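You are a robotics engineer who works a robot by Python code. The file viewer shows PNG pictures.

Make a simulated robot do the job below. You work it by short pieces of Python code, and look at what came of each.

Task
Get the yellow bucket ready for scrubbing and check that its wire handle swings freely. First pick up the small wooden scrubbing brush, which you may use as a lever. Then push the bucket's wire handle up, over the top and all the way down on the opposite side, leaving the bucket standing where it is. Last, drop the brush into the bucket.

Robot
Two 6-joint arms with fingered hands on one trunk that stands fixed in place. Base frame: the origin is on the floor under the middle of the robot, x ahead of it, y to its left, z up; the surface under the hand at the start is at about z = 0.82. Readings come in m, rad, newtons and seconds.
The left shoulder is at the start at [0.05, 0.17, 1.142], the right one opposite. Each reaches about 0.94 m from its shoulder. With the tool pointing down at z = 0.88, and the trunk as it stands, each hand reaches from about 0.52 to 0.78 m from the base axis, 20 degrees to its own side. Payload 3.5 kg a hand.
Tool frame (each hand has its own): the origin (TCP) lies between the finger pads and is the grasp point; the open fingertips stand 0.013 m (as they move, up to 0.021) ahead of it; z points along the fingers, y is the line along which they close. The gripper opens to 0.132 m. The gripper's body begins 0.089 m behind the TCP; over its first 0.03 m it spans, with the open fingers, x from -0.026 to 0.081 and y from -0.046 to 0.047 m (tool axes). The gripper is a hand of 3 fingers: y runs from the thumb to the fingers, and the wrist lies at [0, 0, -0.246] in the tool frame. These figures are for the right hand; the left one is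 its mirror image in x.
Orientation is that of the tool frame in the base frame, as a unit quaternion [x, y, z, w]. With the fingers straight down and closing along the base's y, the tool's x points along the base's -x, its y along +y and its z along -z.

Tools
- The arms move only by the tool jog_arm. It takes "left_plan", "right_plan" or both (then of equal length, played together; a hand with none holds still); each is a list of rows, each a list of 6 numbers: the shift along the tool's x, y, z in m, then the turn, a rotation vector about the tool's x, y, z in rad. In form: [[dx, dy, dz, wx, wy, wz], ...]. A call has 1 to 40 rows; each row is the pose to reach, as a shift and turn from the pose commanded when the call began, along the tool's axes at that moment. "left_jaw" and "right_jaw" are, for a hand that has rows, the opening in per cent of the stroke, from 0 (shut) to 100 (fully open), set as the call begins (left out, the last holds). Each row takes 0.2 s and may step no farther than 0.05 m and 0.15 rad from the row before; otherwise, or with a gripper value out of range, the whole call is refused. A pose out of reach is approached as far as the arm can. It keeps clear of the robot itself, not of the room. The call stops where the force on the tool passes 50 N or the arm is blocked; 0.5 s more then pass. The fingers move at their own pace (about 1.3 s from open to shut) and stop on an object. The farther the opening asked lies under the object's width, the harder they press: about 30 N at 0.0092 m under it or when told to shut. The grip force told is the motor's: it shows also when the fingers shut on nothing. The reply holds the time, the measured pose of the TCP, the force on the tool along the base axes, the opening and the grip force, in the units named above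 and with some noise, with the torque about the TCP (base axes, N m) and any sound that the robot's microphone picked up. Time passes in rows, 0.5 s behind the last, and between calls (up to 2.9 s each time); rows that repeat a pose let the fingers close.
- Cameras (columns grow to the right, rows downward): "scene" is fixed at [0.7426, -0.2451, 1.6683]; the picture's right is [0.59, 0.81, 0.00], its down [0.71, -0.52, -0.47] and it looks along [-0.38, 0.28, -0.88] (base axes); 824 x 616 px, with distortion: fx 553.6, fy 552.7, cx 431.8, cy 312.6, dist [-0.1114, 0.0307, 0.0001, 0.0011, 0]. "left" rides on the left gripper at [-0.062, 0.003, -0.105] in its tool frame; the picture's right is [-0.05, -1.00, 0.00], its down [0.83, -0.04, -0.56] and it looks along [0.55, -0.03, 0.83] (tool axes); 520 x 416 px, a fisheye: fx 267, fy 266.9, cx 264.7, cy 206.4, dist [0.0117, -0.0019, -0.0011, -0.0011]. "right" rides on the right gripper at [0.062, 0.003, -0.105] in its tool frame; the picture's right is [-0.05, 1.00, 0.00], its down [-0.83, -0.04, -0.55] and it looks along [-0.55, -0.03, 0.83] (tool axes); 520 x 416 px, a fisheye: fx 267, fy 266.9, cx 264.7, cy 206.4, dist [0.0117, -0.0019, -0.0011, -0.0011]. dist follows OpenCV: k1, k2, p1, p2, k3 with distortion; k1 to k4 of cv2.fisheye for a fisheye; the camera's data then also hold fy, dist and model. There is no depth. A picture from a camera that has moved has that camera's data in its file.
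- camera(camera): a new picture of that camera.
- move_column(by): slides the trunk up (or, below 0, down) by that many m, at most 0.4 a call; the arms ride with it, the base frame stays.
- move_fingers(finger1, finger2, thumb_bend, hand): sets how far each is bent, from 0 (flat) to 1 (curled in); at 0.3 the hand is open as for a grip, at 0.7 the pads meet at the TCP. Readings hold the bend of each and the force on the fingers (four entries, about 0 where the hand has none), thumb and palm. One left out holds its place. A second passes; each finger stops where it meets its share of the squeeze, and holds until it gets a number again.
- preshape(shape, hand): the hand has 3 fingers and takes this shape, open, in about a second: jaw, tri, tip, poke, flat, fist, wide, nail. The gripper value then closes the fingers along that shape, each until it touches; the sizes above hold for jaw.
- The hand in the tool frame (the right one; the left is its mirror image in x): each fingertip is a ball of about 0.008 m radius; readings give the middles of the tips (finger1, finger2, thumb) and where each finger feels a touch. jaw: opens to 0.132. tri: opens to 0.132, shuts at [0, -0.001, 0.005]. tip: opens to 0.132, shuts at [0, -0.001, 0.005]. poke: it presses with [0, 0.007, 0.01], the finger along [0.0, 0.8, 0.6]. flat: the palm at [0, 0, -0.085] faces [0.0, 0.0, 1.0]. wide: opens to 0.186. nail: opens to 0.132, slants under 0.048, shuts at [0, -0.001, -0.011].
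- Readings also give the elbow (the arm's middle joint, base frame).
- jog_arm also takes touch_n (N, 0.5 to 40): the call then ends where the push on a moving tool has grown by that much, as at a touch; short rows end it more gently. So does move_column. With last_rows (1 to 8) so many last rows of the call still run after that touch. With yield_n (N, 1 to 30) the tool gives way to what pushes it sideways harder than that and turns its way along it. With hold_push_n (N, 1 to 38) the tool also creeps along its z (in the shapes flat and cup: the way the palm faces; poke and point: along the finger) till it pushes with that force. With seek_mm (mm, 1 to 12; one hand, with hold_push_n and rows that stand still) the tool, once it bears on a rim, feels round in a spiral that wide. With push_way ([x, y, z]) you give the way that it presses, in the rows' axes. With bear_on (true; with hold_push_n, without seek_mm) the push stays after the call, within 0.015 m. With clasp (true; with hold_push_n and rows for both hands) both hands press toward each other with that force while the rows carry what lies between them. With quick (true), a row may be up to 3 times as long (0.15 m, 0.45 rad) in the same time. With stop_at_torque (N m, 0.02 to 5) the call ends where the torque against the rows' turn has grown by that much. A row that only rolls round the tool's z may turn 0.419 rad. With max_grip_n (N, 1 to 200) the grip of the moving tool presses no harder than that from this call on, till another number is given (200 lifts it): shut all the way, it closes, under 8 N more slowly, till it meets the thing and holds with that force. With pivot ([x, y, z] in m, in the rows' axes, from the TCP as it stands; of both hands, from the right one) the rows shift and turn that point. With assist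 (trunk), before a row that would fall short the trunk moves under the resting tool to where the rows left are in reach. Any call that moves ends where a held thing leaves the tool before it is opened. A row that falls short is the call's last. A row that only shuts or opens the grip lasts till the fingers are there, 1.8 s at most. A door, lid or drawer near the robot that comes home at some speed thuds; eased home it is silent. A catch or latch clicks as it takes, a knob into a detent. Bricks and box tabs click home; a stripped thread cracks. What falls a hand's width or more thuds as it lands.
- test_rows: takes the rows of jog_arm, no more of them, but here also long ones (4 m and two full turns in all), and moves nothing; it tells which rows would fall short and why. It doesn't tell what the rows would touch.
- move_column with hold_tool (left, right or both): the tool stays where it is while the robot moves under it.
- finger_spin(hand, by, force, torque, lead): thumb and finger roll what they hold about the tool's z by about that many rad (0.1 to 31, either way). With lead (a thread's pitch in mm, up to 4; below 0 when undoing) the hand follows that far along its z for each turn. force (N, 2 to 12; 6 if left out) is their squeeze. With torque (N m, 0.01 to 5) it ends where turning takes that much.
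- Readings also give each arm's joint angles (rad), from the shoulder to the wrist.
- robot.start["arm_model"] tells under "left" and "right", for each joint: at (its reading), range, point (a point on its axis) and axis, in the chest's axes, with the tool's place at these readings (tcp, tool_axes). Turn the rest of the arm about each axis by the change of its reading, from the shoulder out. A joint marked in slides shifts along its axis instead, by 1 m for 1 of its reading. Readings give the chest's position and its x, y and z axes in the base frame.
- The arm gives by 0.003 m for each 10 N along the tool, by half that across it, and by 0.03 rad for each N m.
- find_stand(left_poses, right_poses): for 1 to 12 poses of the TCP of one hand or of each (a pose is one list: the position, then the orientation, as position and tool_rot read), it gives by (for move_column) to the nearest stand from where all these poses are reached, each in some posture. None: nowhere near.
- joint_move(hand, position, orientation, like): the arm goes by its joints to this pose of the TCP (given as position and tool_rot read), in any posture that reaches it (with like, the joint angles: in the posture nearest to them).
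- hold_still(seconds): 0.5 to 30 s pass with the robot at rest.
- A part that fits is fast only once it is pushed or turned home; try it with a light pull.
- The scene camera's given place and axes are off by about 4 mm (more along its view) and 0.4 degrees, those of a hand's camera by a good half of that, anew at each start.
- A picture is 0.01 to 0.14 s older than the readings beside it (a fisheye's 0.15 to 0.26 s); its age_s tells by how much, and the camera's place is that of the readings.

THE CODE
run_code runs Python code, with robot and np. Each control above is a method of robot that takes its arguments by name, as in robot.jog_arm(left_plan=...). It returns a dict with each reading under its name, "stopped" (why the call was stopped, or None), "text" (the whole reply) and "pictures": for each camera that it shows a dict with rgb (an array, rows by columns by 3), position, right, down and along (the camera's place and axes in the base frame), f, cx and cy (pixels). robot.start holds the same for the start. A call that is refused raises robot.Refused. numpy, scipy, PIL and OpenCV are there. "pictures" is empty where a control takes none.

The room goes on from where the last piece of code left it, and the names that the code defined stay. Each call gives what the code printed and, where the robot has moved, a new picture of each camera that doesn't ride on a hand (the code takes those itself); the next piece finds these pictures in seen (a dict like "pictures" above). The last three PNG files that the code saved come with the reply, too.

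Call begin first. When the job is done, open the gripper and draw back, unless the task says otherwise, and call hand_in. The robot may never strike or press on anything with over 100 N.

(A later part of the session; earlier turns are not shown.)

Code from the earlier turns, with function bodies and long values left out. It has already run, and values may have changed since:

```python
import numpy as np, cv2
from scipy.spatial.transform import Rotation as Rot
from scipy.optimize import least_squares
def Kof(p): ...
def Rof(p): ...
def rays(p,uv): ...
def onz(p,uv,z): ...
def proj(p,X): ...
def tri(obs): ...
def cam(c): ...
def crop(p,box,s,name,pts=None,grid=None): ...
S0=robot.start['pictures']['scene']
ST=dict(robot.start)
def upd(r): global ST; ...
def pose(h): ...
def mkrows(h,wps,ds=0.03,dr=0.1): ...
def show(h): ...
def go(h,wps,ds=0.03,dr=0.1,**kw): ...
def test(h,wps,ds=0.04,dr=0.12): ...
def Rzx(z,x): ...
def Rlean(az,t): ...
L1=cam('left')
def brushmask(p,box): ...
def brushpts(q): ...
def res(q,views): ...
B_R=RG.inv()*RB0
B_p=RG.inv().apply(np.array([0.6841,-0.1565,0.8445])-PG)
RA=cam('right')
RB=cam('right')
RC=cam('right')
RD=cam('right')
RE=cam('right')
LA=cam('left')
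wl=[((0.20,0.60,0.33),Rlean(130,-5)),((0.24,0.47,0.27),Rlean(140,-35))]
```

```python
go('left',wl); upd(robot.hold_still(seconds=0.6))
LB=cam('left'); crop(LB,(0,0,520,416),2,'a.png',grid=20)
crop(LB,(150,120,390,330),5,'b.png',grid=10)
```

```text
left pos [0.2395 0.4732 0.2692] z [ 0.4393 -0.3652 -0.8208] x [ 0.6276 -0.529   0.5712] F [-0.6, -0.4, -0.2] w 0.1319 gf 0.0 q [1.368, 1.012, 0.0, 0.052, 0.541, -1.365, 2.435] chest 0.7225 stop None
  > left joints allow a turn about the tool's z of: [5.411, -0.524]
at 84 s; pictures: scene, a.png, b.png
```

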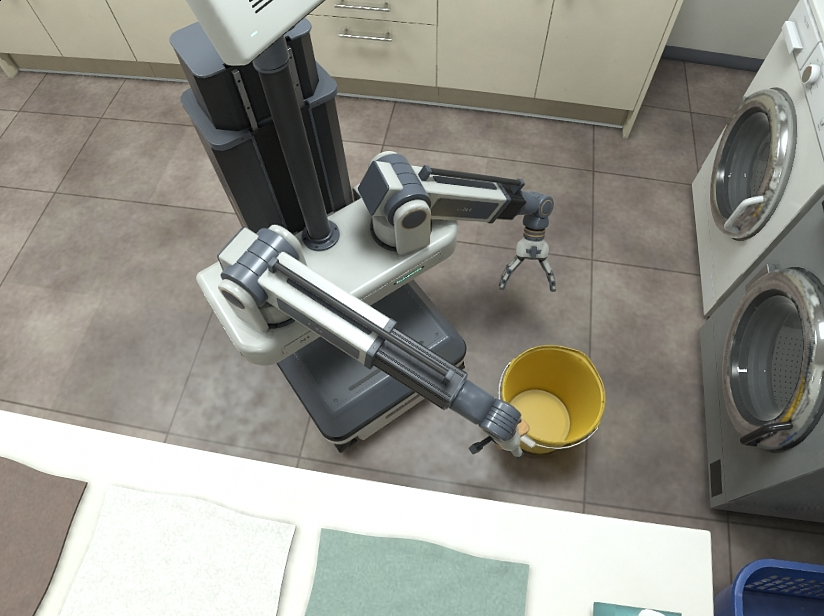

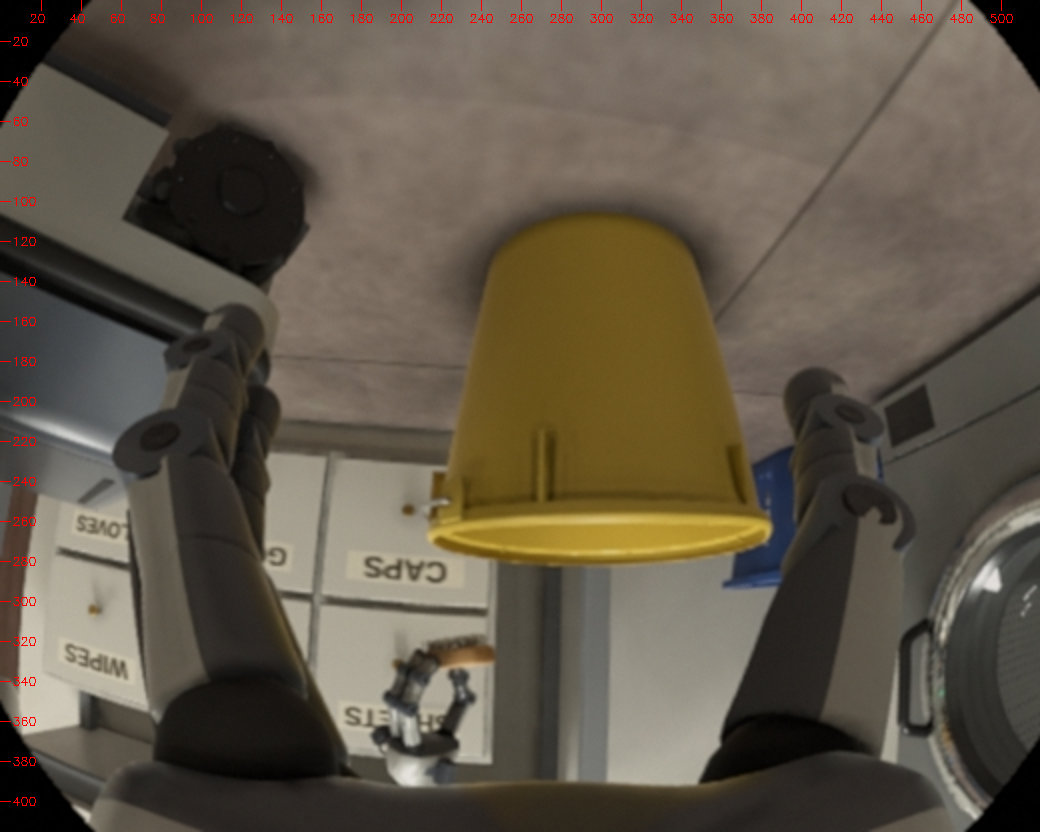

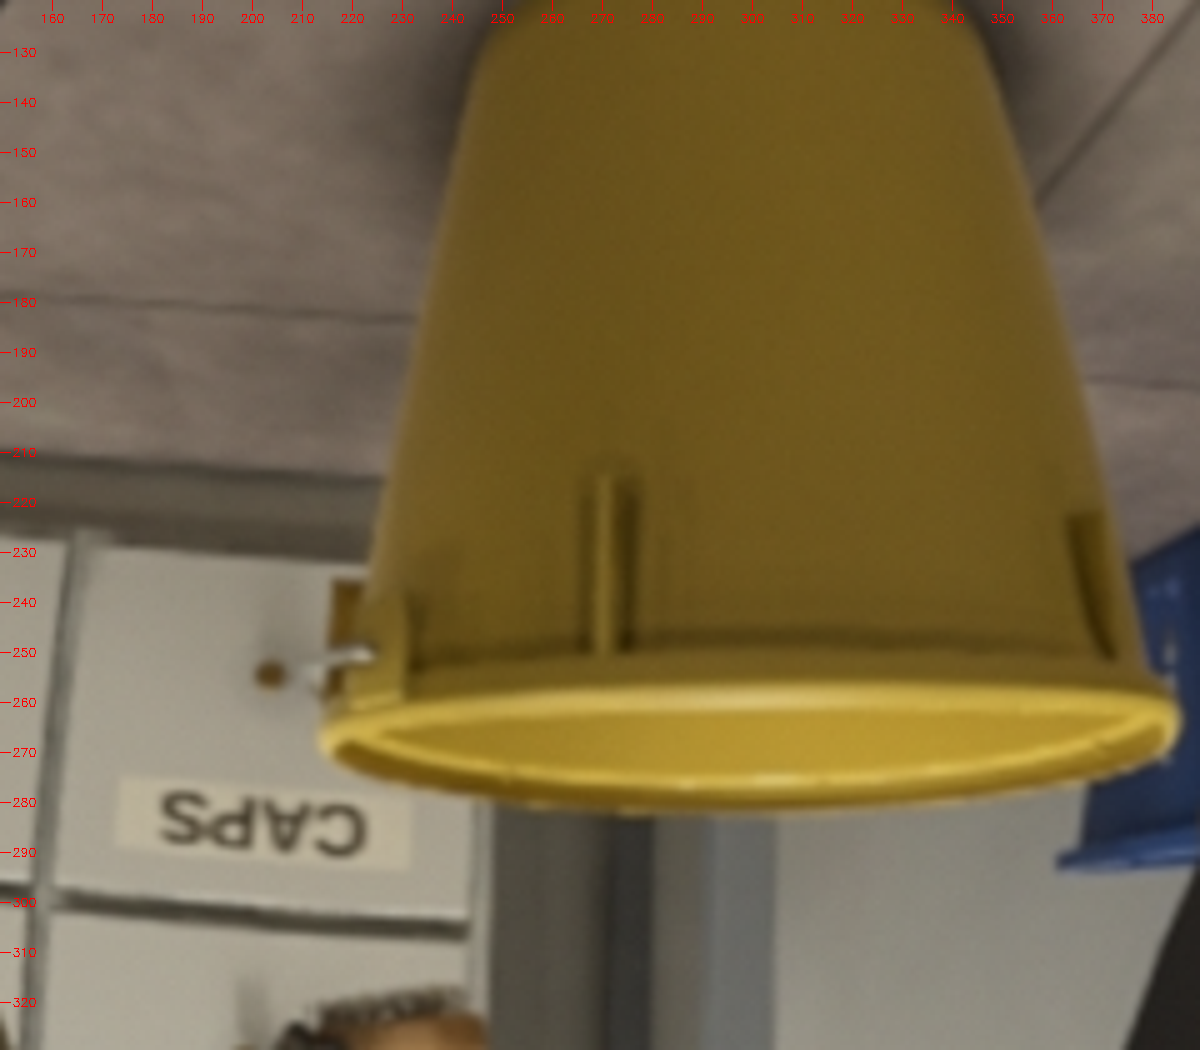

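```python
print('hinge near',tri([(LB,(224,250.5)),(RB,(412,154)),(S0,(510,362.5))]))
gA=tri([(RC,(222,75.5)),(RA,(262.5,95)),(S0,(533.5,445))]); gB=tri([(RC,(304,68)),(RA,(296.5,73.5)),(RB,(313,113)),(S0,(508,426.5))])
print(gA,gB)
print('far hinge',onz(S0,[(597.5,428)],0.24))
def ring(c,r,z,n=90): a=np.linspace(0,2*np.pi,n); return np.c_[c[0]+r*np.cos(a),c[1]+r*np.sin(a),np.full(n,z)]
# rim from outer outline points
obs=[(LB,[(213.5,267),(250,279.5),(300,281.5),(350,277),(240,258.5),(300,256),(350,256.5)]),(RC,[(270,79.5),(220,92),(320,85),(180,135),(365,118)]),(RD,[(158,75),(170,35),(175,122),(200,143),(360,137),(390,8)]),(L1,[(285,35),(285,183),(362,105),(340,160),(335,52),(235,55),(240,168)])]
def rr(q):
    P=ring(q[:2],q[2],q[3],720); return np.concatenate([[np.min(np.linalg.norm(proj(p,P)-np.array(u),axis=1)) for u in us] for p,us in obs])
s=least_squares(rr,[0.53,0.322,0.14,0.255],x_scale=0.01,diff_step=1e-3,loss='soft_l1'); print(s.x,np.round(s.fun,1)); RIM=s.x
```

```text
hinge near (array([0.3909, 0.2836, 0.247 ]), [array([-0.7, -0.4]), array([0.5, 0.7]), array([0.1, 0.4])])
(array([0.6051, 0.1839, 0.2426]), [array([0.3, 0.2]), array([0.1, 0.5]), array([-0.3,  0.3])]) (array([0.5247, 0.164 , 0.2452]), [array([-2. , -1.1]), array([-0.2, -0. ]), array([ 0.1, -0.2]), array([-0.2, -1. ])])
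far hinge [[0.6731 0.3533 0.24  ]]
[0.5293 0.3172 0.1392 0.2607] [0.6 2.1 1.6 0.5 0.3 0.7 0.  2.  2.7 3.2 2.5 0.8 3.9 5.6 0.6 1.3 1.6 1.7
 0.5 0.2 1.  1.1 0.2 0.4 0.5]
at 84 s; pictures: none, as the robot has not moved
```

```python
C=np.array([0.531,0.319,0.247]); HA=np.radians(14); U=np.array([np.cos(HA),np.sin(HA),0]); V=np.array([-np.sin(HA),np.cos(HA),0]); Z=np.array([0,0,1.])
RH=0.149
for p,us in [(RC,[(175,152),(368,133)]),(RD,[(169,100),(398,92)]),(RE,[(211,276),(284,287),(342,268)])]:
    X=onz(p,us,0.258)-C; print(np.degrees(np.arctan2(X[:,1],X[:,0])),np.hypot(X[:,0],X[:,1]))
Kt=B_p+B_R.apply([0.043,0,0.005]); print(Kt)
def Kpose(r,h,s=0,az=100,lean=5):
    R=Rlean(az,lean); return (C-V*r+Z*h+U*s-R.apply(Kt),R)
def Know():
    p,R=pose('right'); k=p+R.apply(Kt)-C; return np.array([-k@V,k[2],k@U])
wr=[Kpose(0.185,0.09),Kpose(0.185,-0.03)]
print(wr[1][0]); test('right',wr); go('right',wr,ds=0.015); upd(robot.hold_still(seconds=0.5)); print(Know())
def grip(th,n=9): return C+RH*(-V*np.cos(np.radians(th))+Z*np.sin(np.radians(th)))+np.linspace(-0.041,0.041,n)[:,None]*U
RF=cam('right'); crop(RF,(130,120,410,380),4,'a.png',pts=np.r_[proj(RF,grip(-1)),proj(RF,ring(C,0.138,0.256,120))],grid=20)
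```

```text
[ -19.9881 -133.8842] [0.1327 0.1353]
[-78.1921 106.6505] [0.1312 0.1303]
[ 38.179  103.6253 161.8629] [0.125  0.1046 0.1114]
[-0.0589  0.0001  0.0231]
[0.5864 0.0797 0.2349]
every row is in reach
right fingertips at the last pose, as now bent (base frame): [[0.566, 0.065, 0.227], [0.562, 0.088, 0.229], [0.61, 0.084, 0.229]]
right pos [0.5853 0.0803 0.2328] z [-0.0138  0.0924 -0.9956] x [ 0.1729 -0.9805 -0.0934] F [-0.6, -0.2, -0.2] w 0.031 gf 18.4 q [-0.398, 1.175, 0.0, 0.213, 0.101, -1.152, -2.958] chest 0.7225 stop None
  > right joints allow a turn about the tool's z of: [5.934, 0.0]
[ 0.1843 -0.0308 -0.0014]
at 87 s; pictures: scene, a.png
```

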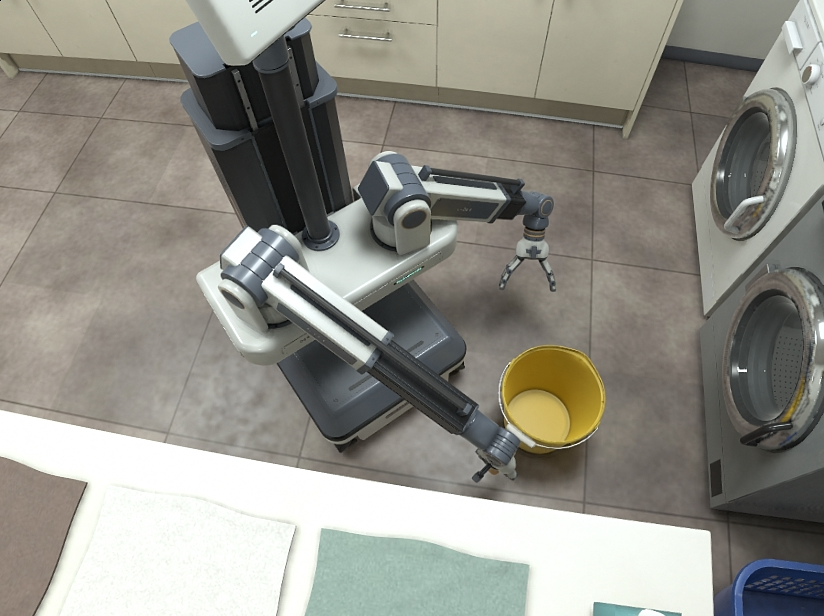

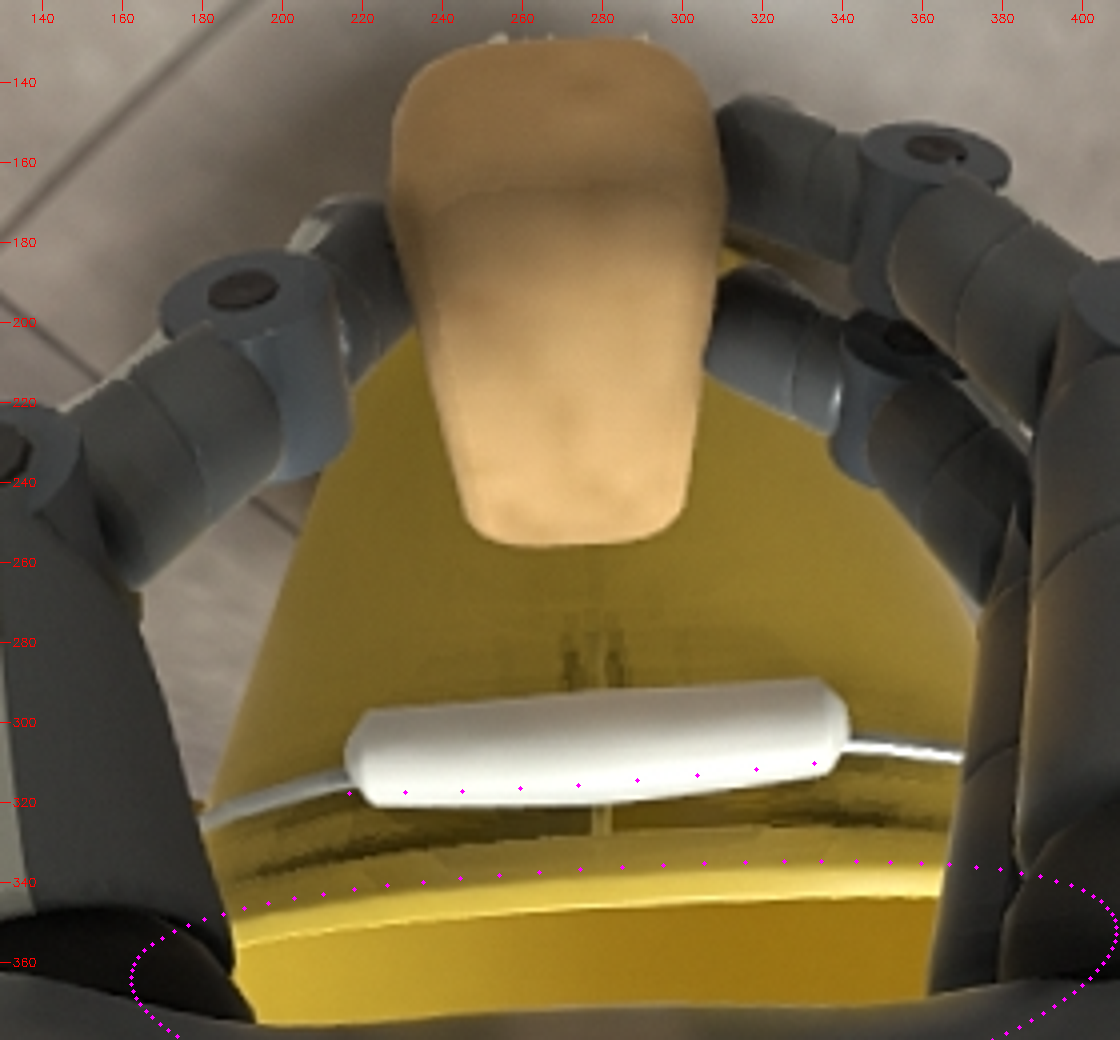

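```python
def cyl(q):
    c=np.array(q[:3]); u=np.array([np.cos(q[3]),np.sin(q[3]),0]); v=np.cross(Z,u); P=[]
    for s in np.linspace(-1,1,21):
        for a in np.linspace(0,2*np.pi,36,endpoint=False): P.append(c+u*s*q[4]+q[5]*(v*np.cos(a)+Z*np.sin(a)))
    return np.array(P)
def planeres(p,uv,c,u,rad,sg):
    d=rays(p,uv); n=np.cross(d,u); n/=np.linalg.norm(n,axis=1)[:,None]
    return np.abs(n@(c-np.array(p['position'])))-rad
edges=[(RF,[(230,296),(280,292),(330,289.2),(230,321),(280,320),(330,314.2)]),(RC,[(228,66.5),(265,61.5),(298,59.7),(230,82.5),(265,77.5),(298,75.5)])]
def rg(q):
    c=C-V*q[0]+Z*q[1]; u=np.array([np.cos(q[2]),np.sin(q[2]),0])
    return 1000*np.concatenate([planeres(p,uv,c,u,q[3],1) for p,uv in edges])
s=least_squares(rg,[0.15,-0.008,HA,0.008],x_scale=0.01); print(s.x,np.degrees(s.x[2]),s.fun)
# rim: lip's lower edge in RF, outer silhouette in RC
def rz(p,uv,z):
    X=onz(p,uv,z)-C; return np.hypot(X[:,0],X[:,1])
for z in (0.243,0.248,0.253,0.258,0.263):
    print(z,'RF lip low',rz(RF,[(240,332),(280,328.5),(320,326.5)],z),'lip top',rz(RF,[(280,339)],z),'inner',rz(RF,[(280,346)],z),'RC outer',rz(RC,[(240,85),(270,79.5),(300,80.5)],z),'inner',rz(RC,[(270,86.5)],z))
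p,R=pose('right'); print(proj(RF,[p+R.apply(B_p+B_R.apply(x)) for x in ([0.047,0,0.005],[0.046,0,0.008],[0.043,0,0.009])]))
crop(RC,(200,40,330,110),8,'a.png',grid=10)
```

```text
[ 0.1474 -0.0111  0.2272  0.0091] 13.020049090591424 [-0.0143  1.152   0.0168  0.3198  0.9368 -0.1212 -0.4355  0.062  -0.8221
 -0.0181 -0.9118 -0.1643]
0.243 RF lip low [0.1241 0.1238 0.1253] lip top [0.102] inner [0.085] RC outer [0.1377 0.1381 0.1396] inner [0.1302]
0.248 RF lip low [0.1343 0.1347 0.1358] lip top [0.1141] inner [0.0981] RC outer [0.1389 0.1394 0.1407] inner [0.1316]
0.253 RF lip low [0.1448 0.1456 0.1463] lip top [0.1262] inner [0.1111] RC outer [0.1401 0.1406 0.1419] inner [0.1331]
0.258 RF lip low [0.1553 0.1565 0.1569] lip top [0.1383] inner [0.1242] RC outer [0.1414 0.1419 0.143 ] inner [0.1345]
0.263 RF lip low [0.1659 0.1674 0.1675] lip top [0.1504] inner [0.1373] RC outer [0.1426 0.1432 0.1442] inner [0.1359]
[[270.4697 255.2758]
 [270.5355 258.7591]
 [270.4329 258.3393]]
at 87 s; pictures: a.png
```

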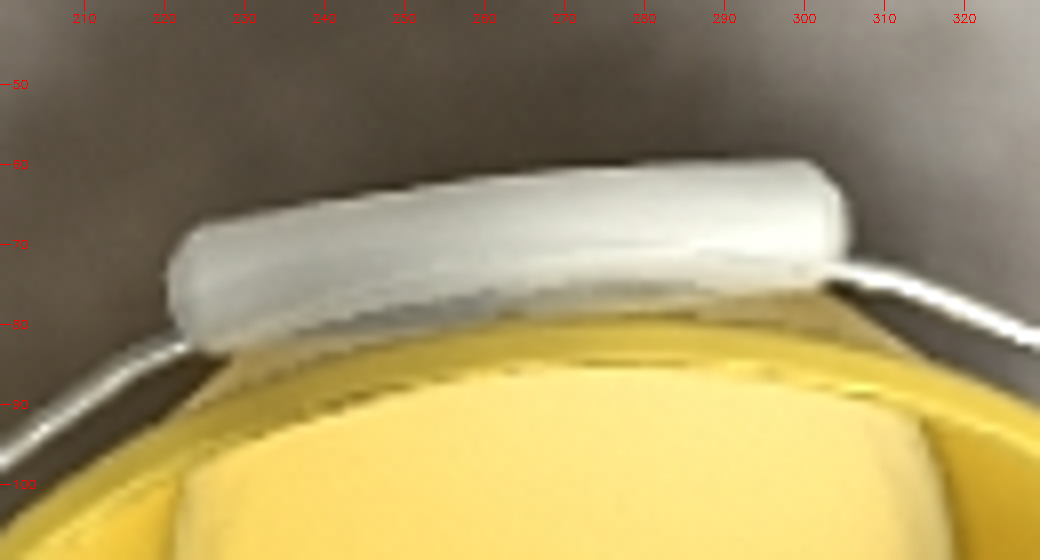

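```python
RH=0.148
def look(tag='',th=None):
    upd(robot.hold_still(seconds=0.5)); print('K',Know(),'meanF',ST.get('right_mean force'))
    a=cam('right'); b=cam('left')
    crop(a,(110,120,430,380),3.4,'a.png',grid=20,pts=None if th is None else proj(a,grip(th)))
    crop(b,(140,90,420,400),3,'b.png',grid=20,pts=None if th is None else proj(b,grip(th)))
    return a,b
go('right',[Kpose(0.149,-0.033,az=98)],ds=0.006,touch_n=2.5)
RG1,LG1=look(th=-4.3)
```

```text
right pos [0.5773 0.1145 0.2314] z [-0.0102  0.0857 -0.9963] x [ 0.1379 -0.9867 -0.0862] F [-0.2, -0.2, -0.9] w 0.031 gf 17.7 q [-0.461, 1.176, 0.0, 0.22, 0.091, -1.148, -2.855] chest 0.7225 stop None
  > right joints allow a turn about the tool's z of: [5.76, -0.175]
K [ 0.1494 -0.0336  0.0017] meanF [-0.03, -0.23, -0.52]
at 89 s; pictures: scene, a.png, b.png
```

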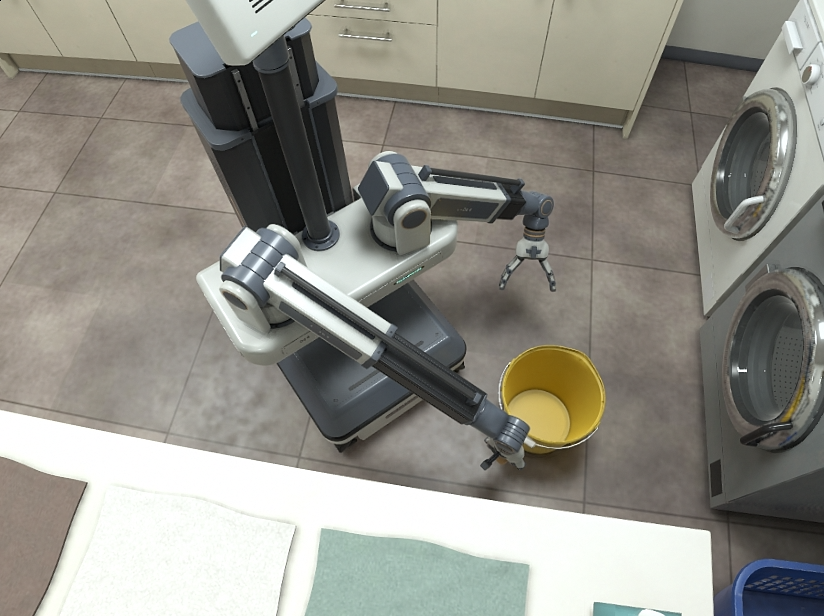

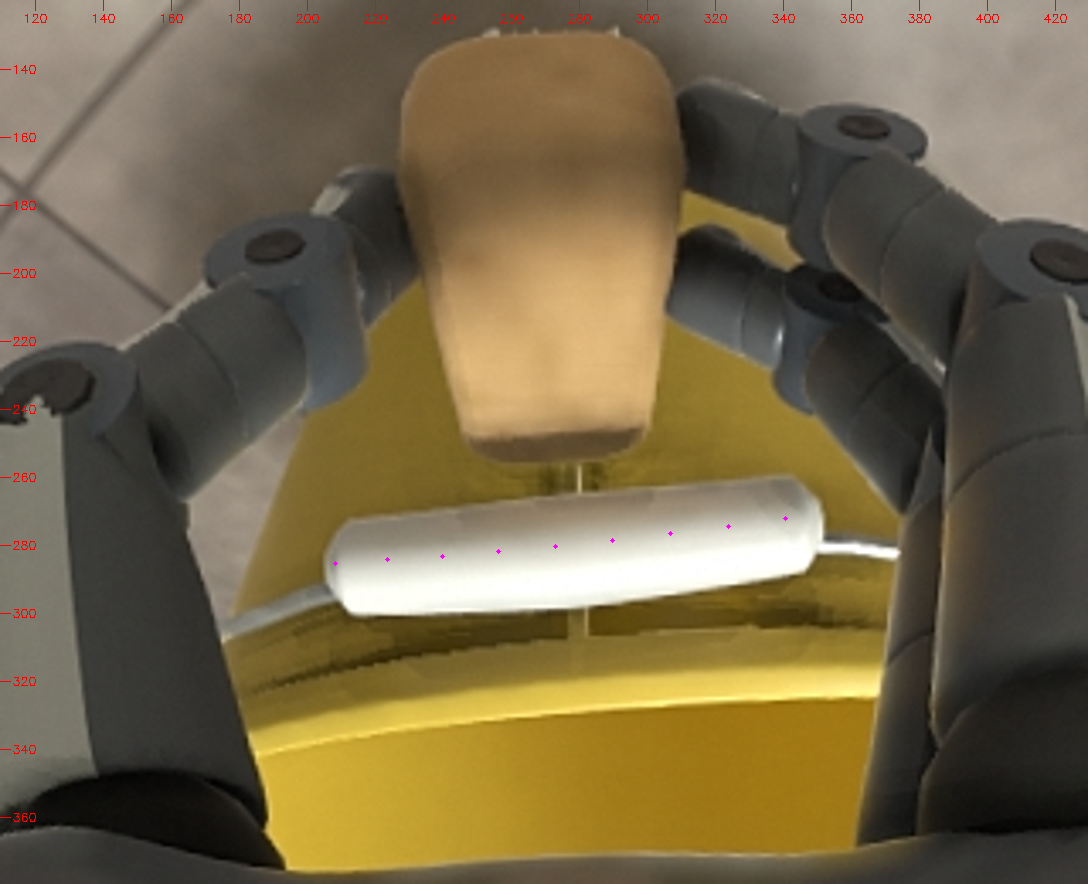

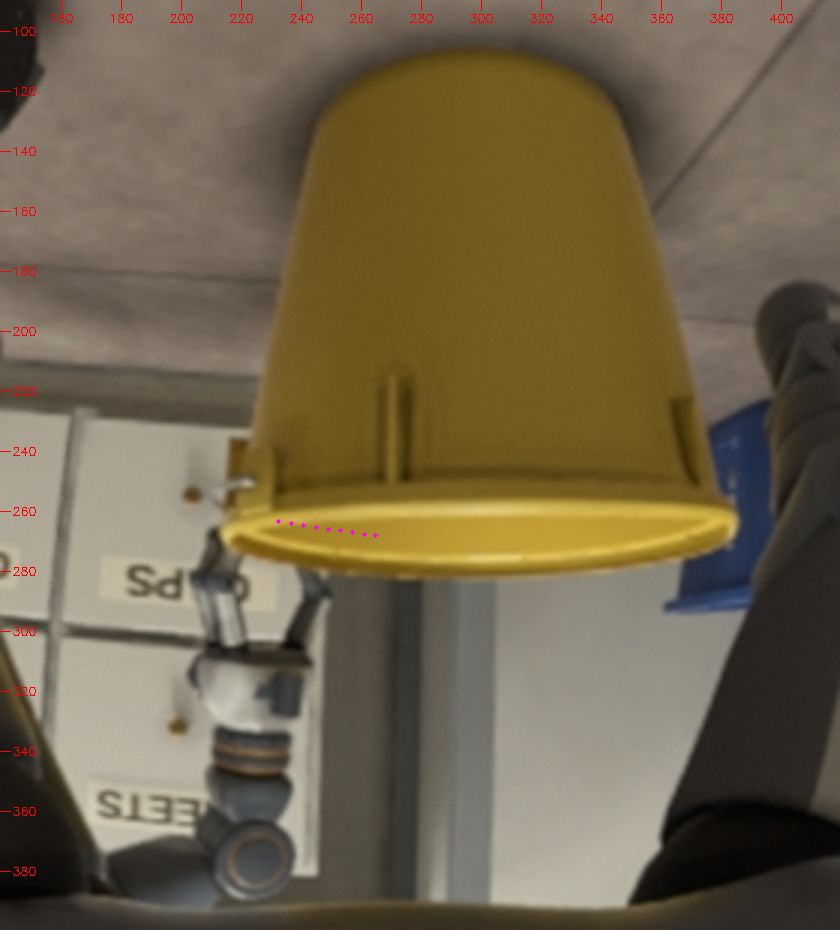

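```python
go('right',[Kpose(0.149,-0.012,az=98)],ds=0.004,touch_n=2.5)
RG2,LG2=look(th=0.5)
```

```text
right pos [0.5767 0.114  0.2525] z [-0.0115  0.0842 -0.9964] x [ 0.1378 -0.9868 -0.0849] F [-1.3, 0.2, -0.1] w 0.0309 gf 17.8 q [-0.461, 1.208, 0.0, 0.211, 0.087, -1.182, -2.85] chest 0.7225 stop None
  > right joints allow a turn about the tool's z of: [5.76, -0.175]
K [ 0.1494 -0.0122  0.0012] meanF [-0.11, -0.15, -1.11]
at 92 s; pictures: scene, a.png, b.png
```

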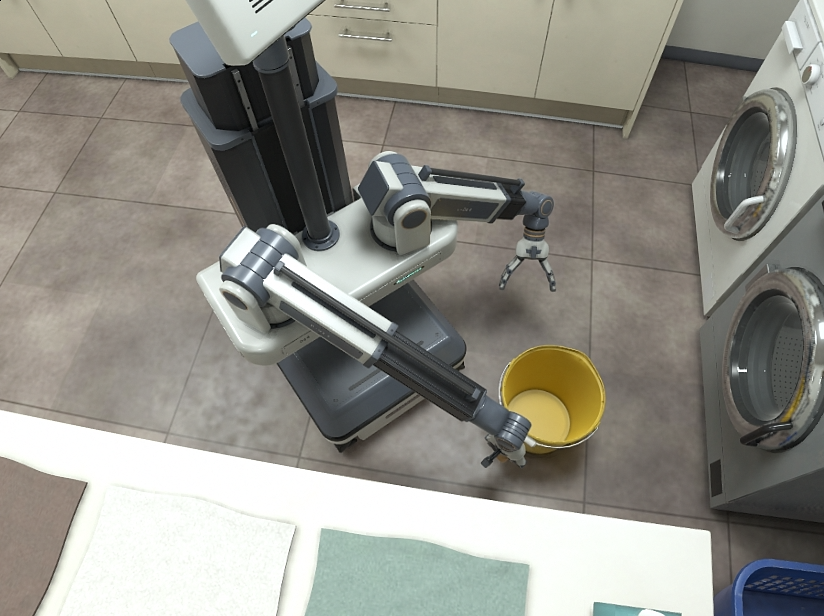

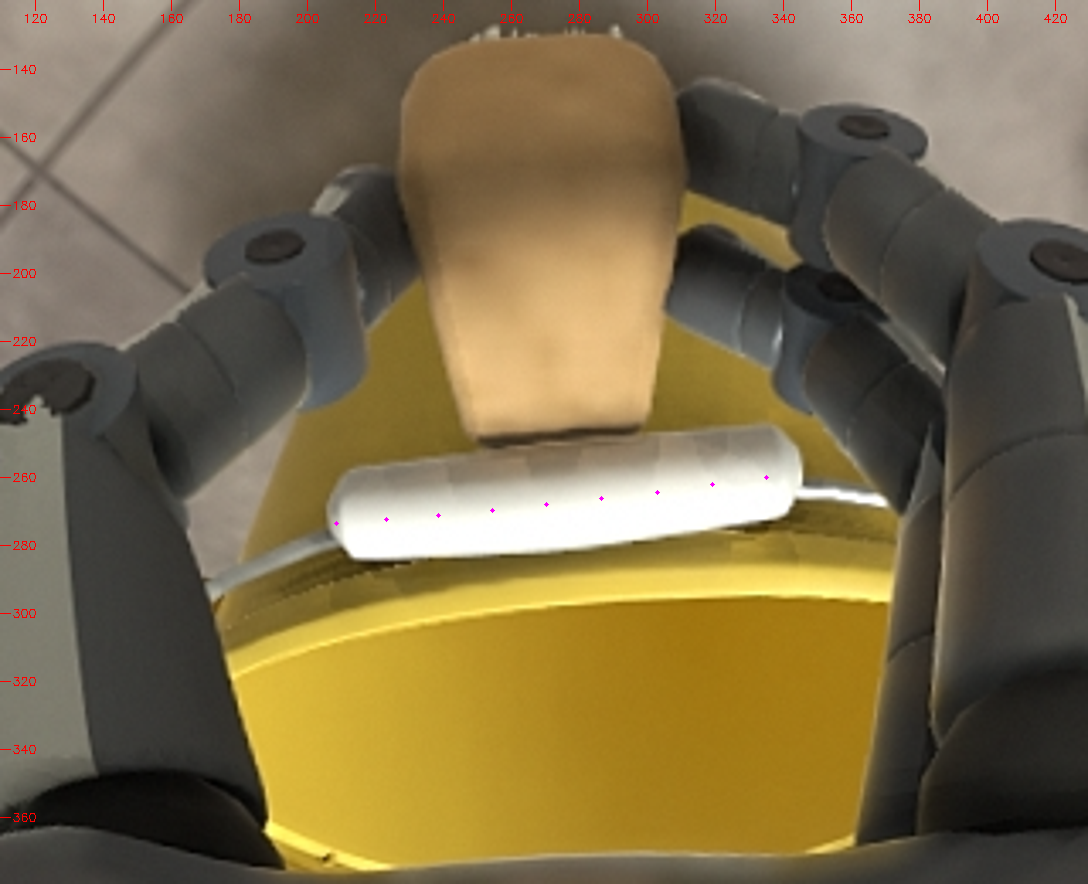

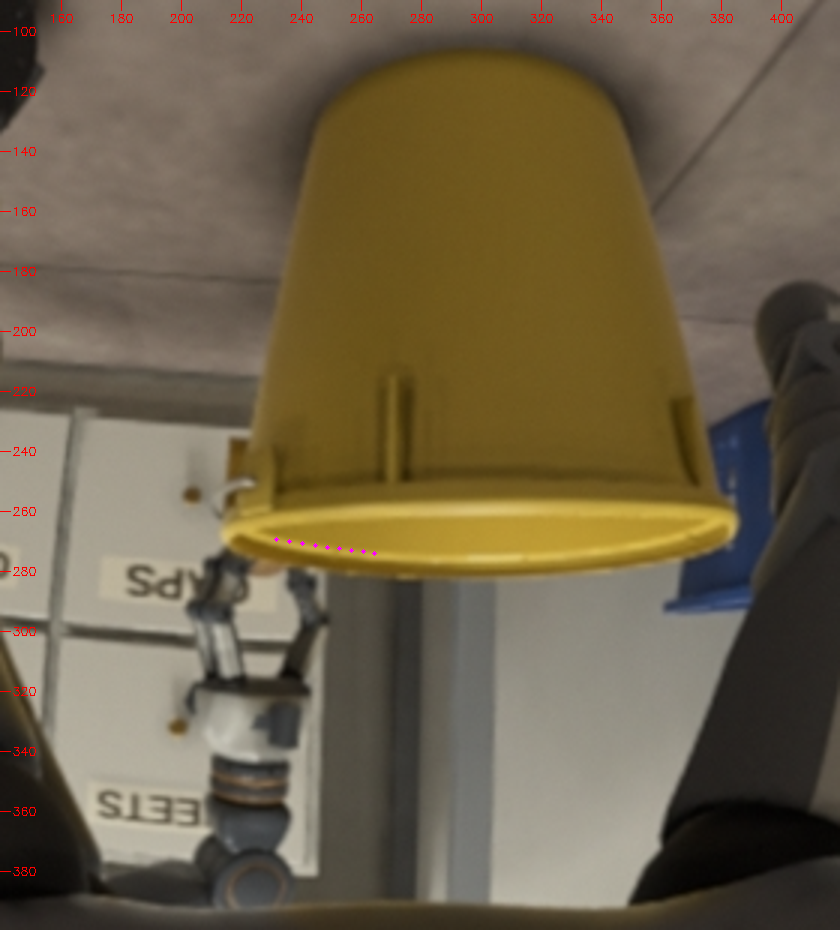

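```python
go('right',[Kpose(0.149,0.005,az=98),Kpose(0.148,0.018,az=98),Kpose(0.1455,0.030,az=98)],ds=0.004,touch_n=2.5,max_grip_n=25)
RG3,LG3=look(th=16.5)
```

```text
right pos [0.5732 0.1176 0.2955] z [-0.0115  0.0842 -0.9964] x [ 0.1378 -0.9868 -0.0849] F [0.4, 0.3, -0.2] w 0.0301 gf 25.2 q [-0.469, 1.271, 0.0, 0.197, 0.086, -1.243, -2.838] chest 0.7225 stop None
  > right joints allow a turn about the tool's z of: [5.76, -0.175]
K [ 0.1453  0.0305 -0.0015] meanF [0.02, -0.33, -0.94]
at 95 s; pictures: scene, a.png, b.png
```

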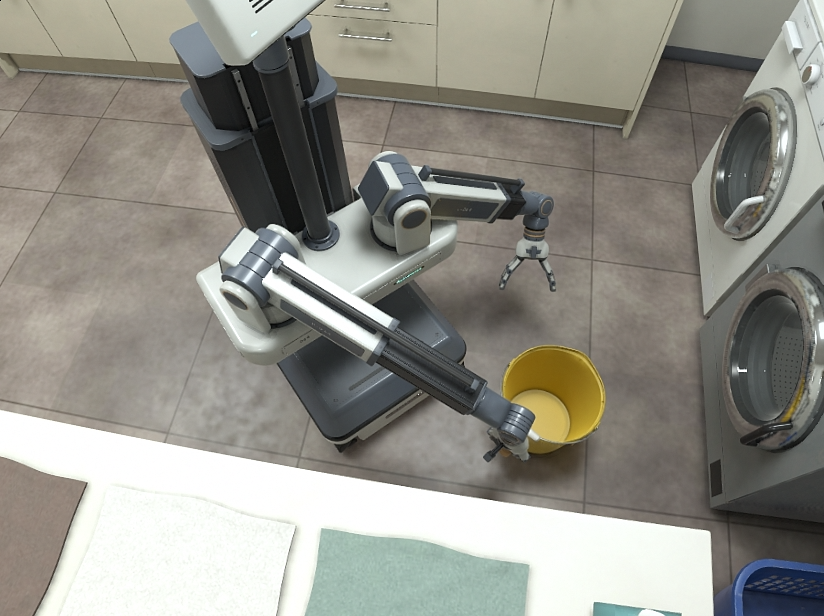

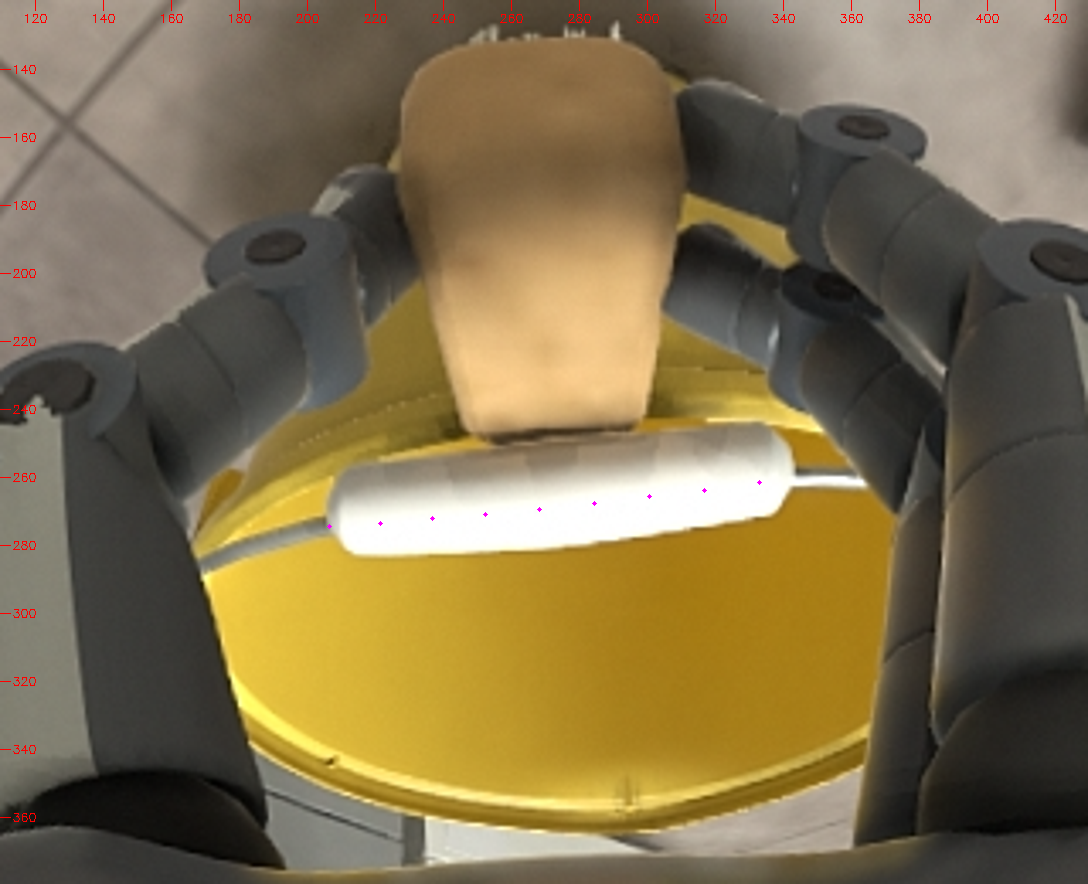

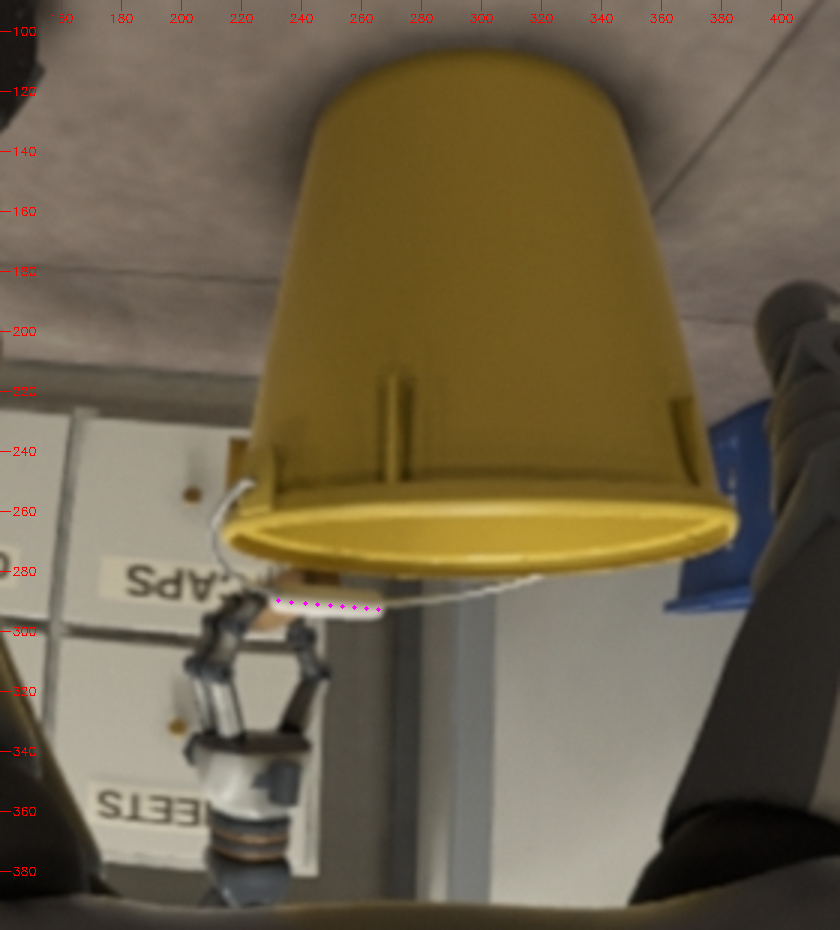

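```python
def arc(ph,rad,**k): return Kpose(rad*np.cos(np.radians(ph)),rad*np.sin(np.radians(ph)),**k)
wr=[arc(ph,np.interp(ph,[12,25,50],[0.148,0.1445,0.144]),az=np.interp(ph,[12,50],[98,102]),lean=np.interp(ph,[12,50],[5,2])) for ph in np.arange(14,51,2)]
go('right',wr,ds=0.007,touch_n=2.5)
RG4,LG4=look(th=55)
```

```text
right pos [0.5667 0.1716 0.3781] z [-0.0082  0.0375 -0.9993] x [ 0.2081 -0.9774 -0.0384] F [-1.2, 0.7, -1.6] w 0.0302 gf 24.8 q [-0.569, 1.414, 0.0, 0.202, 0.038, -1.401, -2.787] chest 0.7225 stop None
  > right joints allow a turn about the tool's z of: [5.76, -0.175]
K [0.0919 0.1103 0.0011] meanF [-0.19, -0.17, -1.47]
at 100 s; pictures: scene, a.png, b.png
```

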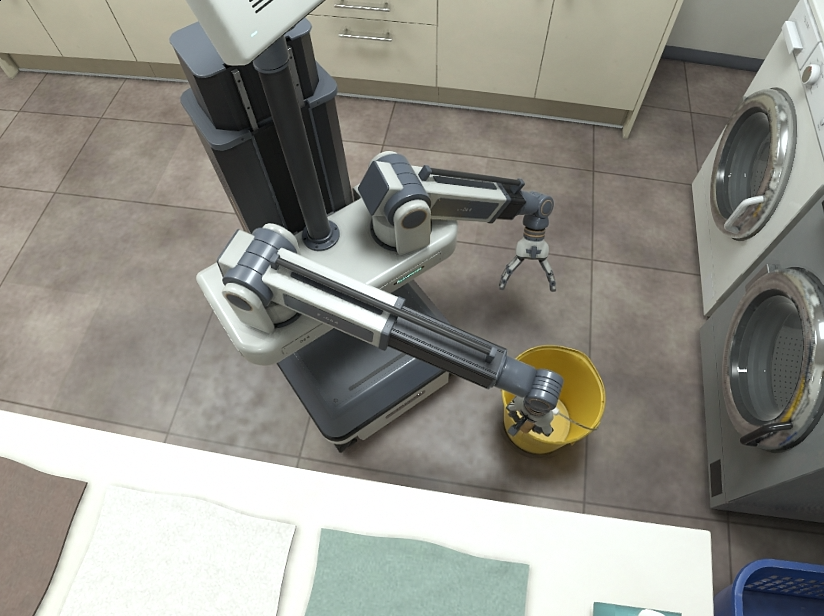

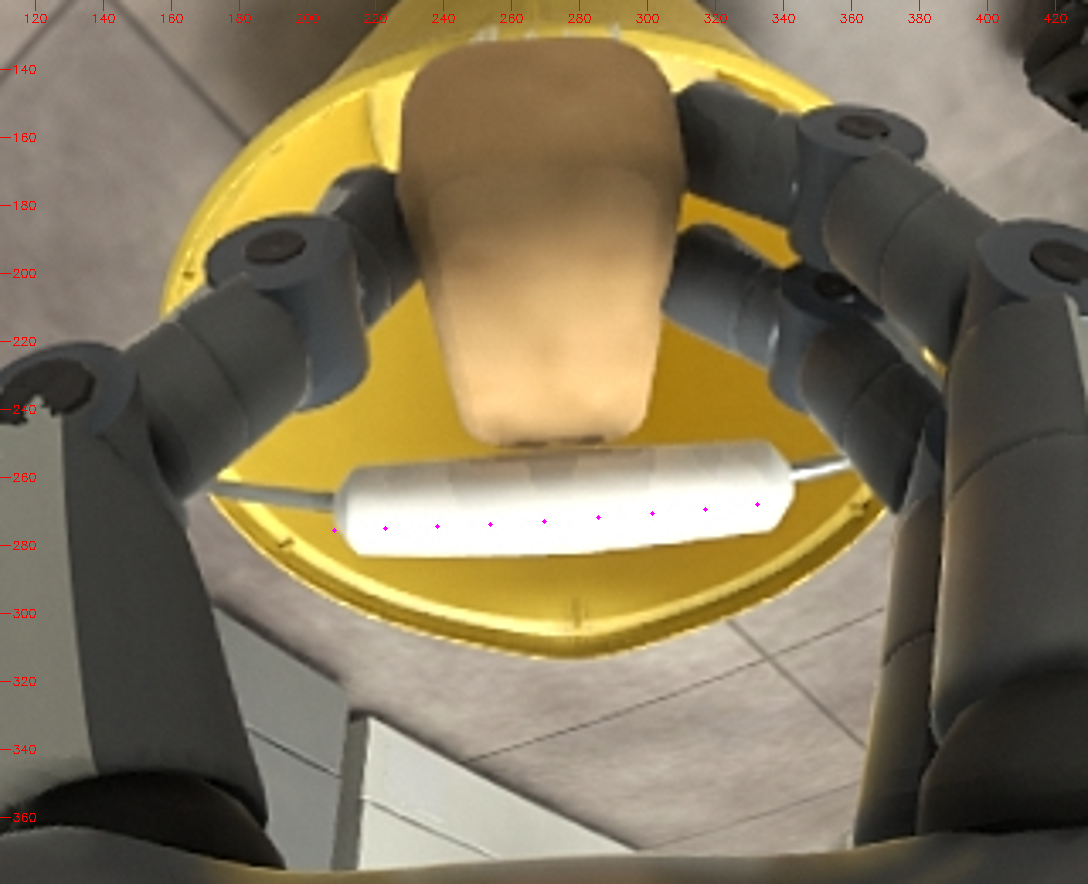

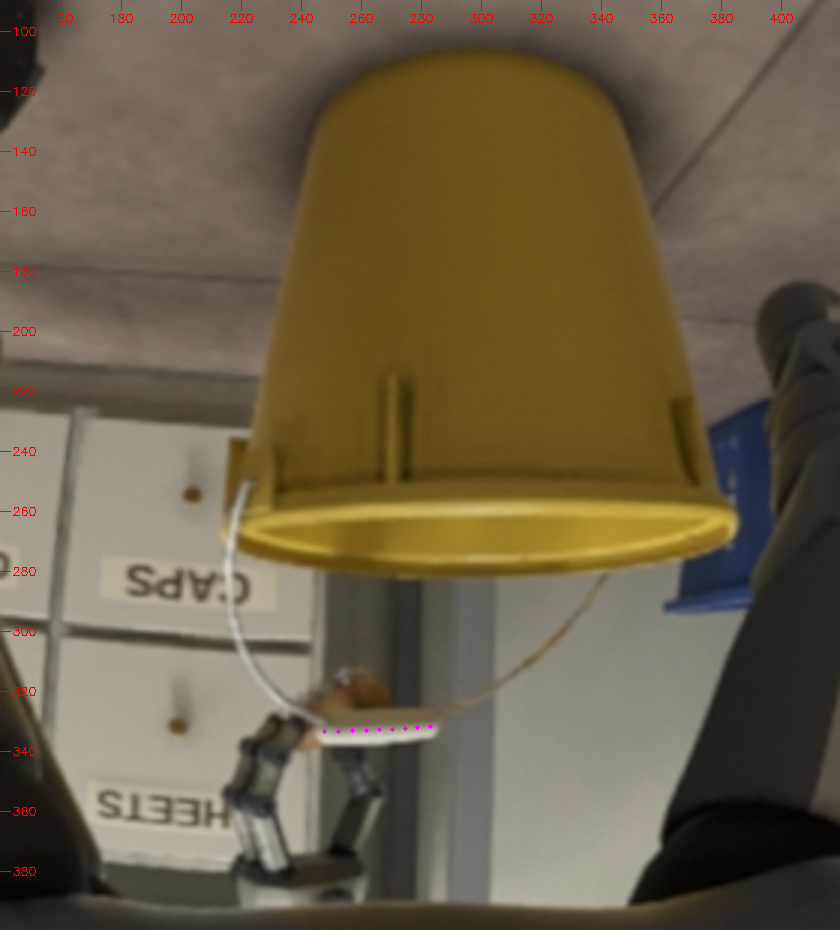

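```python
PIV=np.array([0,0,0.005]); B_p0,B_R0=B_p.copy(),B_R
def setsag(d):
    global B_p,B_R,Kt
    Q=Rot.from_rotvec([0,np.radians(d),0]); B_p=PIV+Q.apply(B_p0-PIV); B_R=Q*B_R0; Kt=B_p+B_R.apply([0.043,0,0.005])
LP=brushpts([0,0,0,0.0946,0.0355,0.009,-0.009,0.0116,0.004])
p,R=pose('right')
for d in (0,2,4,6):
    setsag(d); uv=proj(RG4,p+R.apply(B_p+B_R.apply(LP))); print(d,uv[:,1].min(),uv[:,1].max(),Know())
setsag(3.5)
wr=[arc(ph,np.interp(ph,[50,70,90],[0.142,0.148,0.153]),az=102,lean=2) for ph in np.arange(51,94,2)]
test('right',wr)
go('right',wr,ds=0.007,touch_n=2.5)
RG5,LG5=look(th=98)
```

```text
0 131.9904453742745 259.864565944976 [0.0919 0.1103 0.0011]
2 132.9676029302288 256.968780702184 [0.0925 0.1082 0.001 ]
4 134.03774734516753 254.0516826704661 [0.0932 0.1061 0.001 ]
6 135.20134851736344 251.11456197557834 [0.0939 0.1041 0.001 ]
every row is in reach
right fingertips at the last pose, as now bent (base frame): [[0.521, 0.253, 0.418], [0.516, 0.276, 0.418], [0.564, 0.274, 0.42]]
right pos [0.5415 0.2693 0.4239] z [-0.0055  0.025  -0.9997] x [ 0.2109 -0.9772 -0.0256] F [-0.6, -0.1, -0.6] w 0.0301 gf 24.9 q [-0.721, 1.492, 0.0, 0.237, 0.024, -1.478, -2.634] chest 0.7225 stop None
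  > right joints allow a turn about the tool's z of: [5.585, -0.349]
K [-0.0074  0.1513 -0.0005] meanF [0.16, 0.08, -0.33]
at 105 s; pictures: scene, a.png, b.png
```

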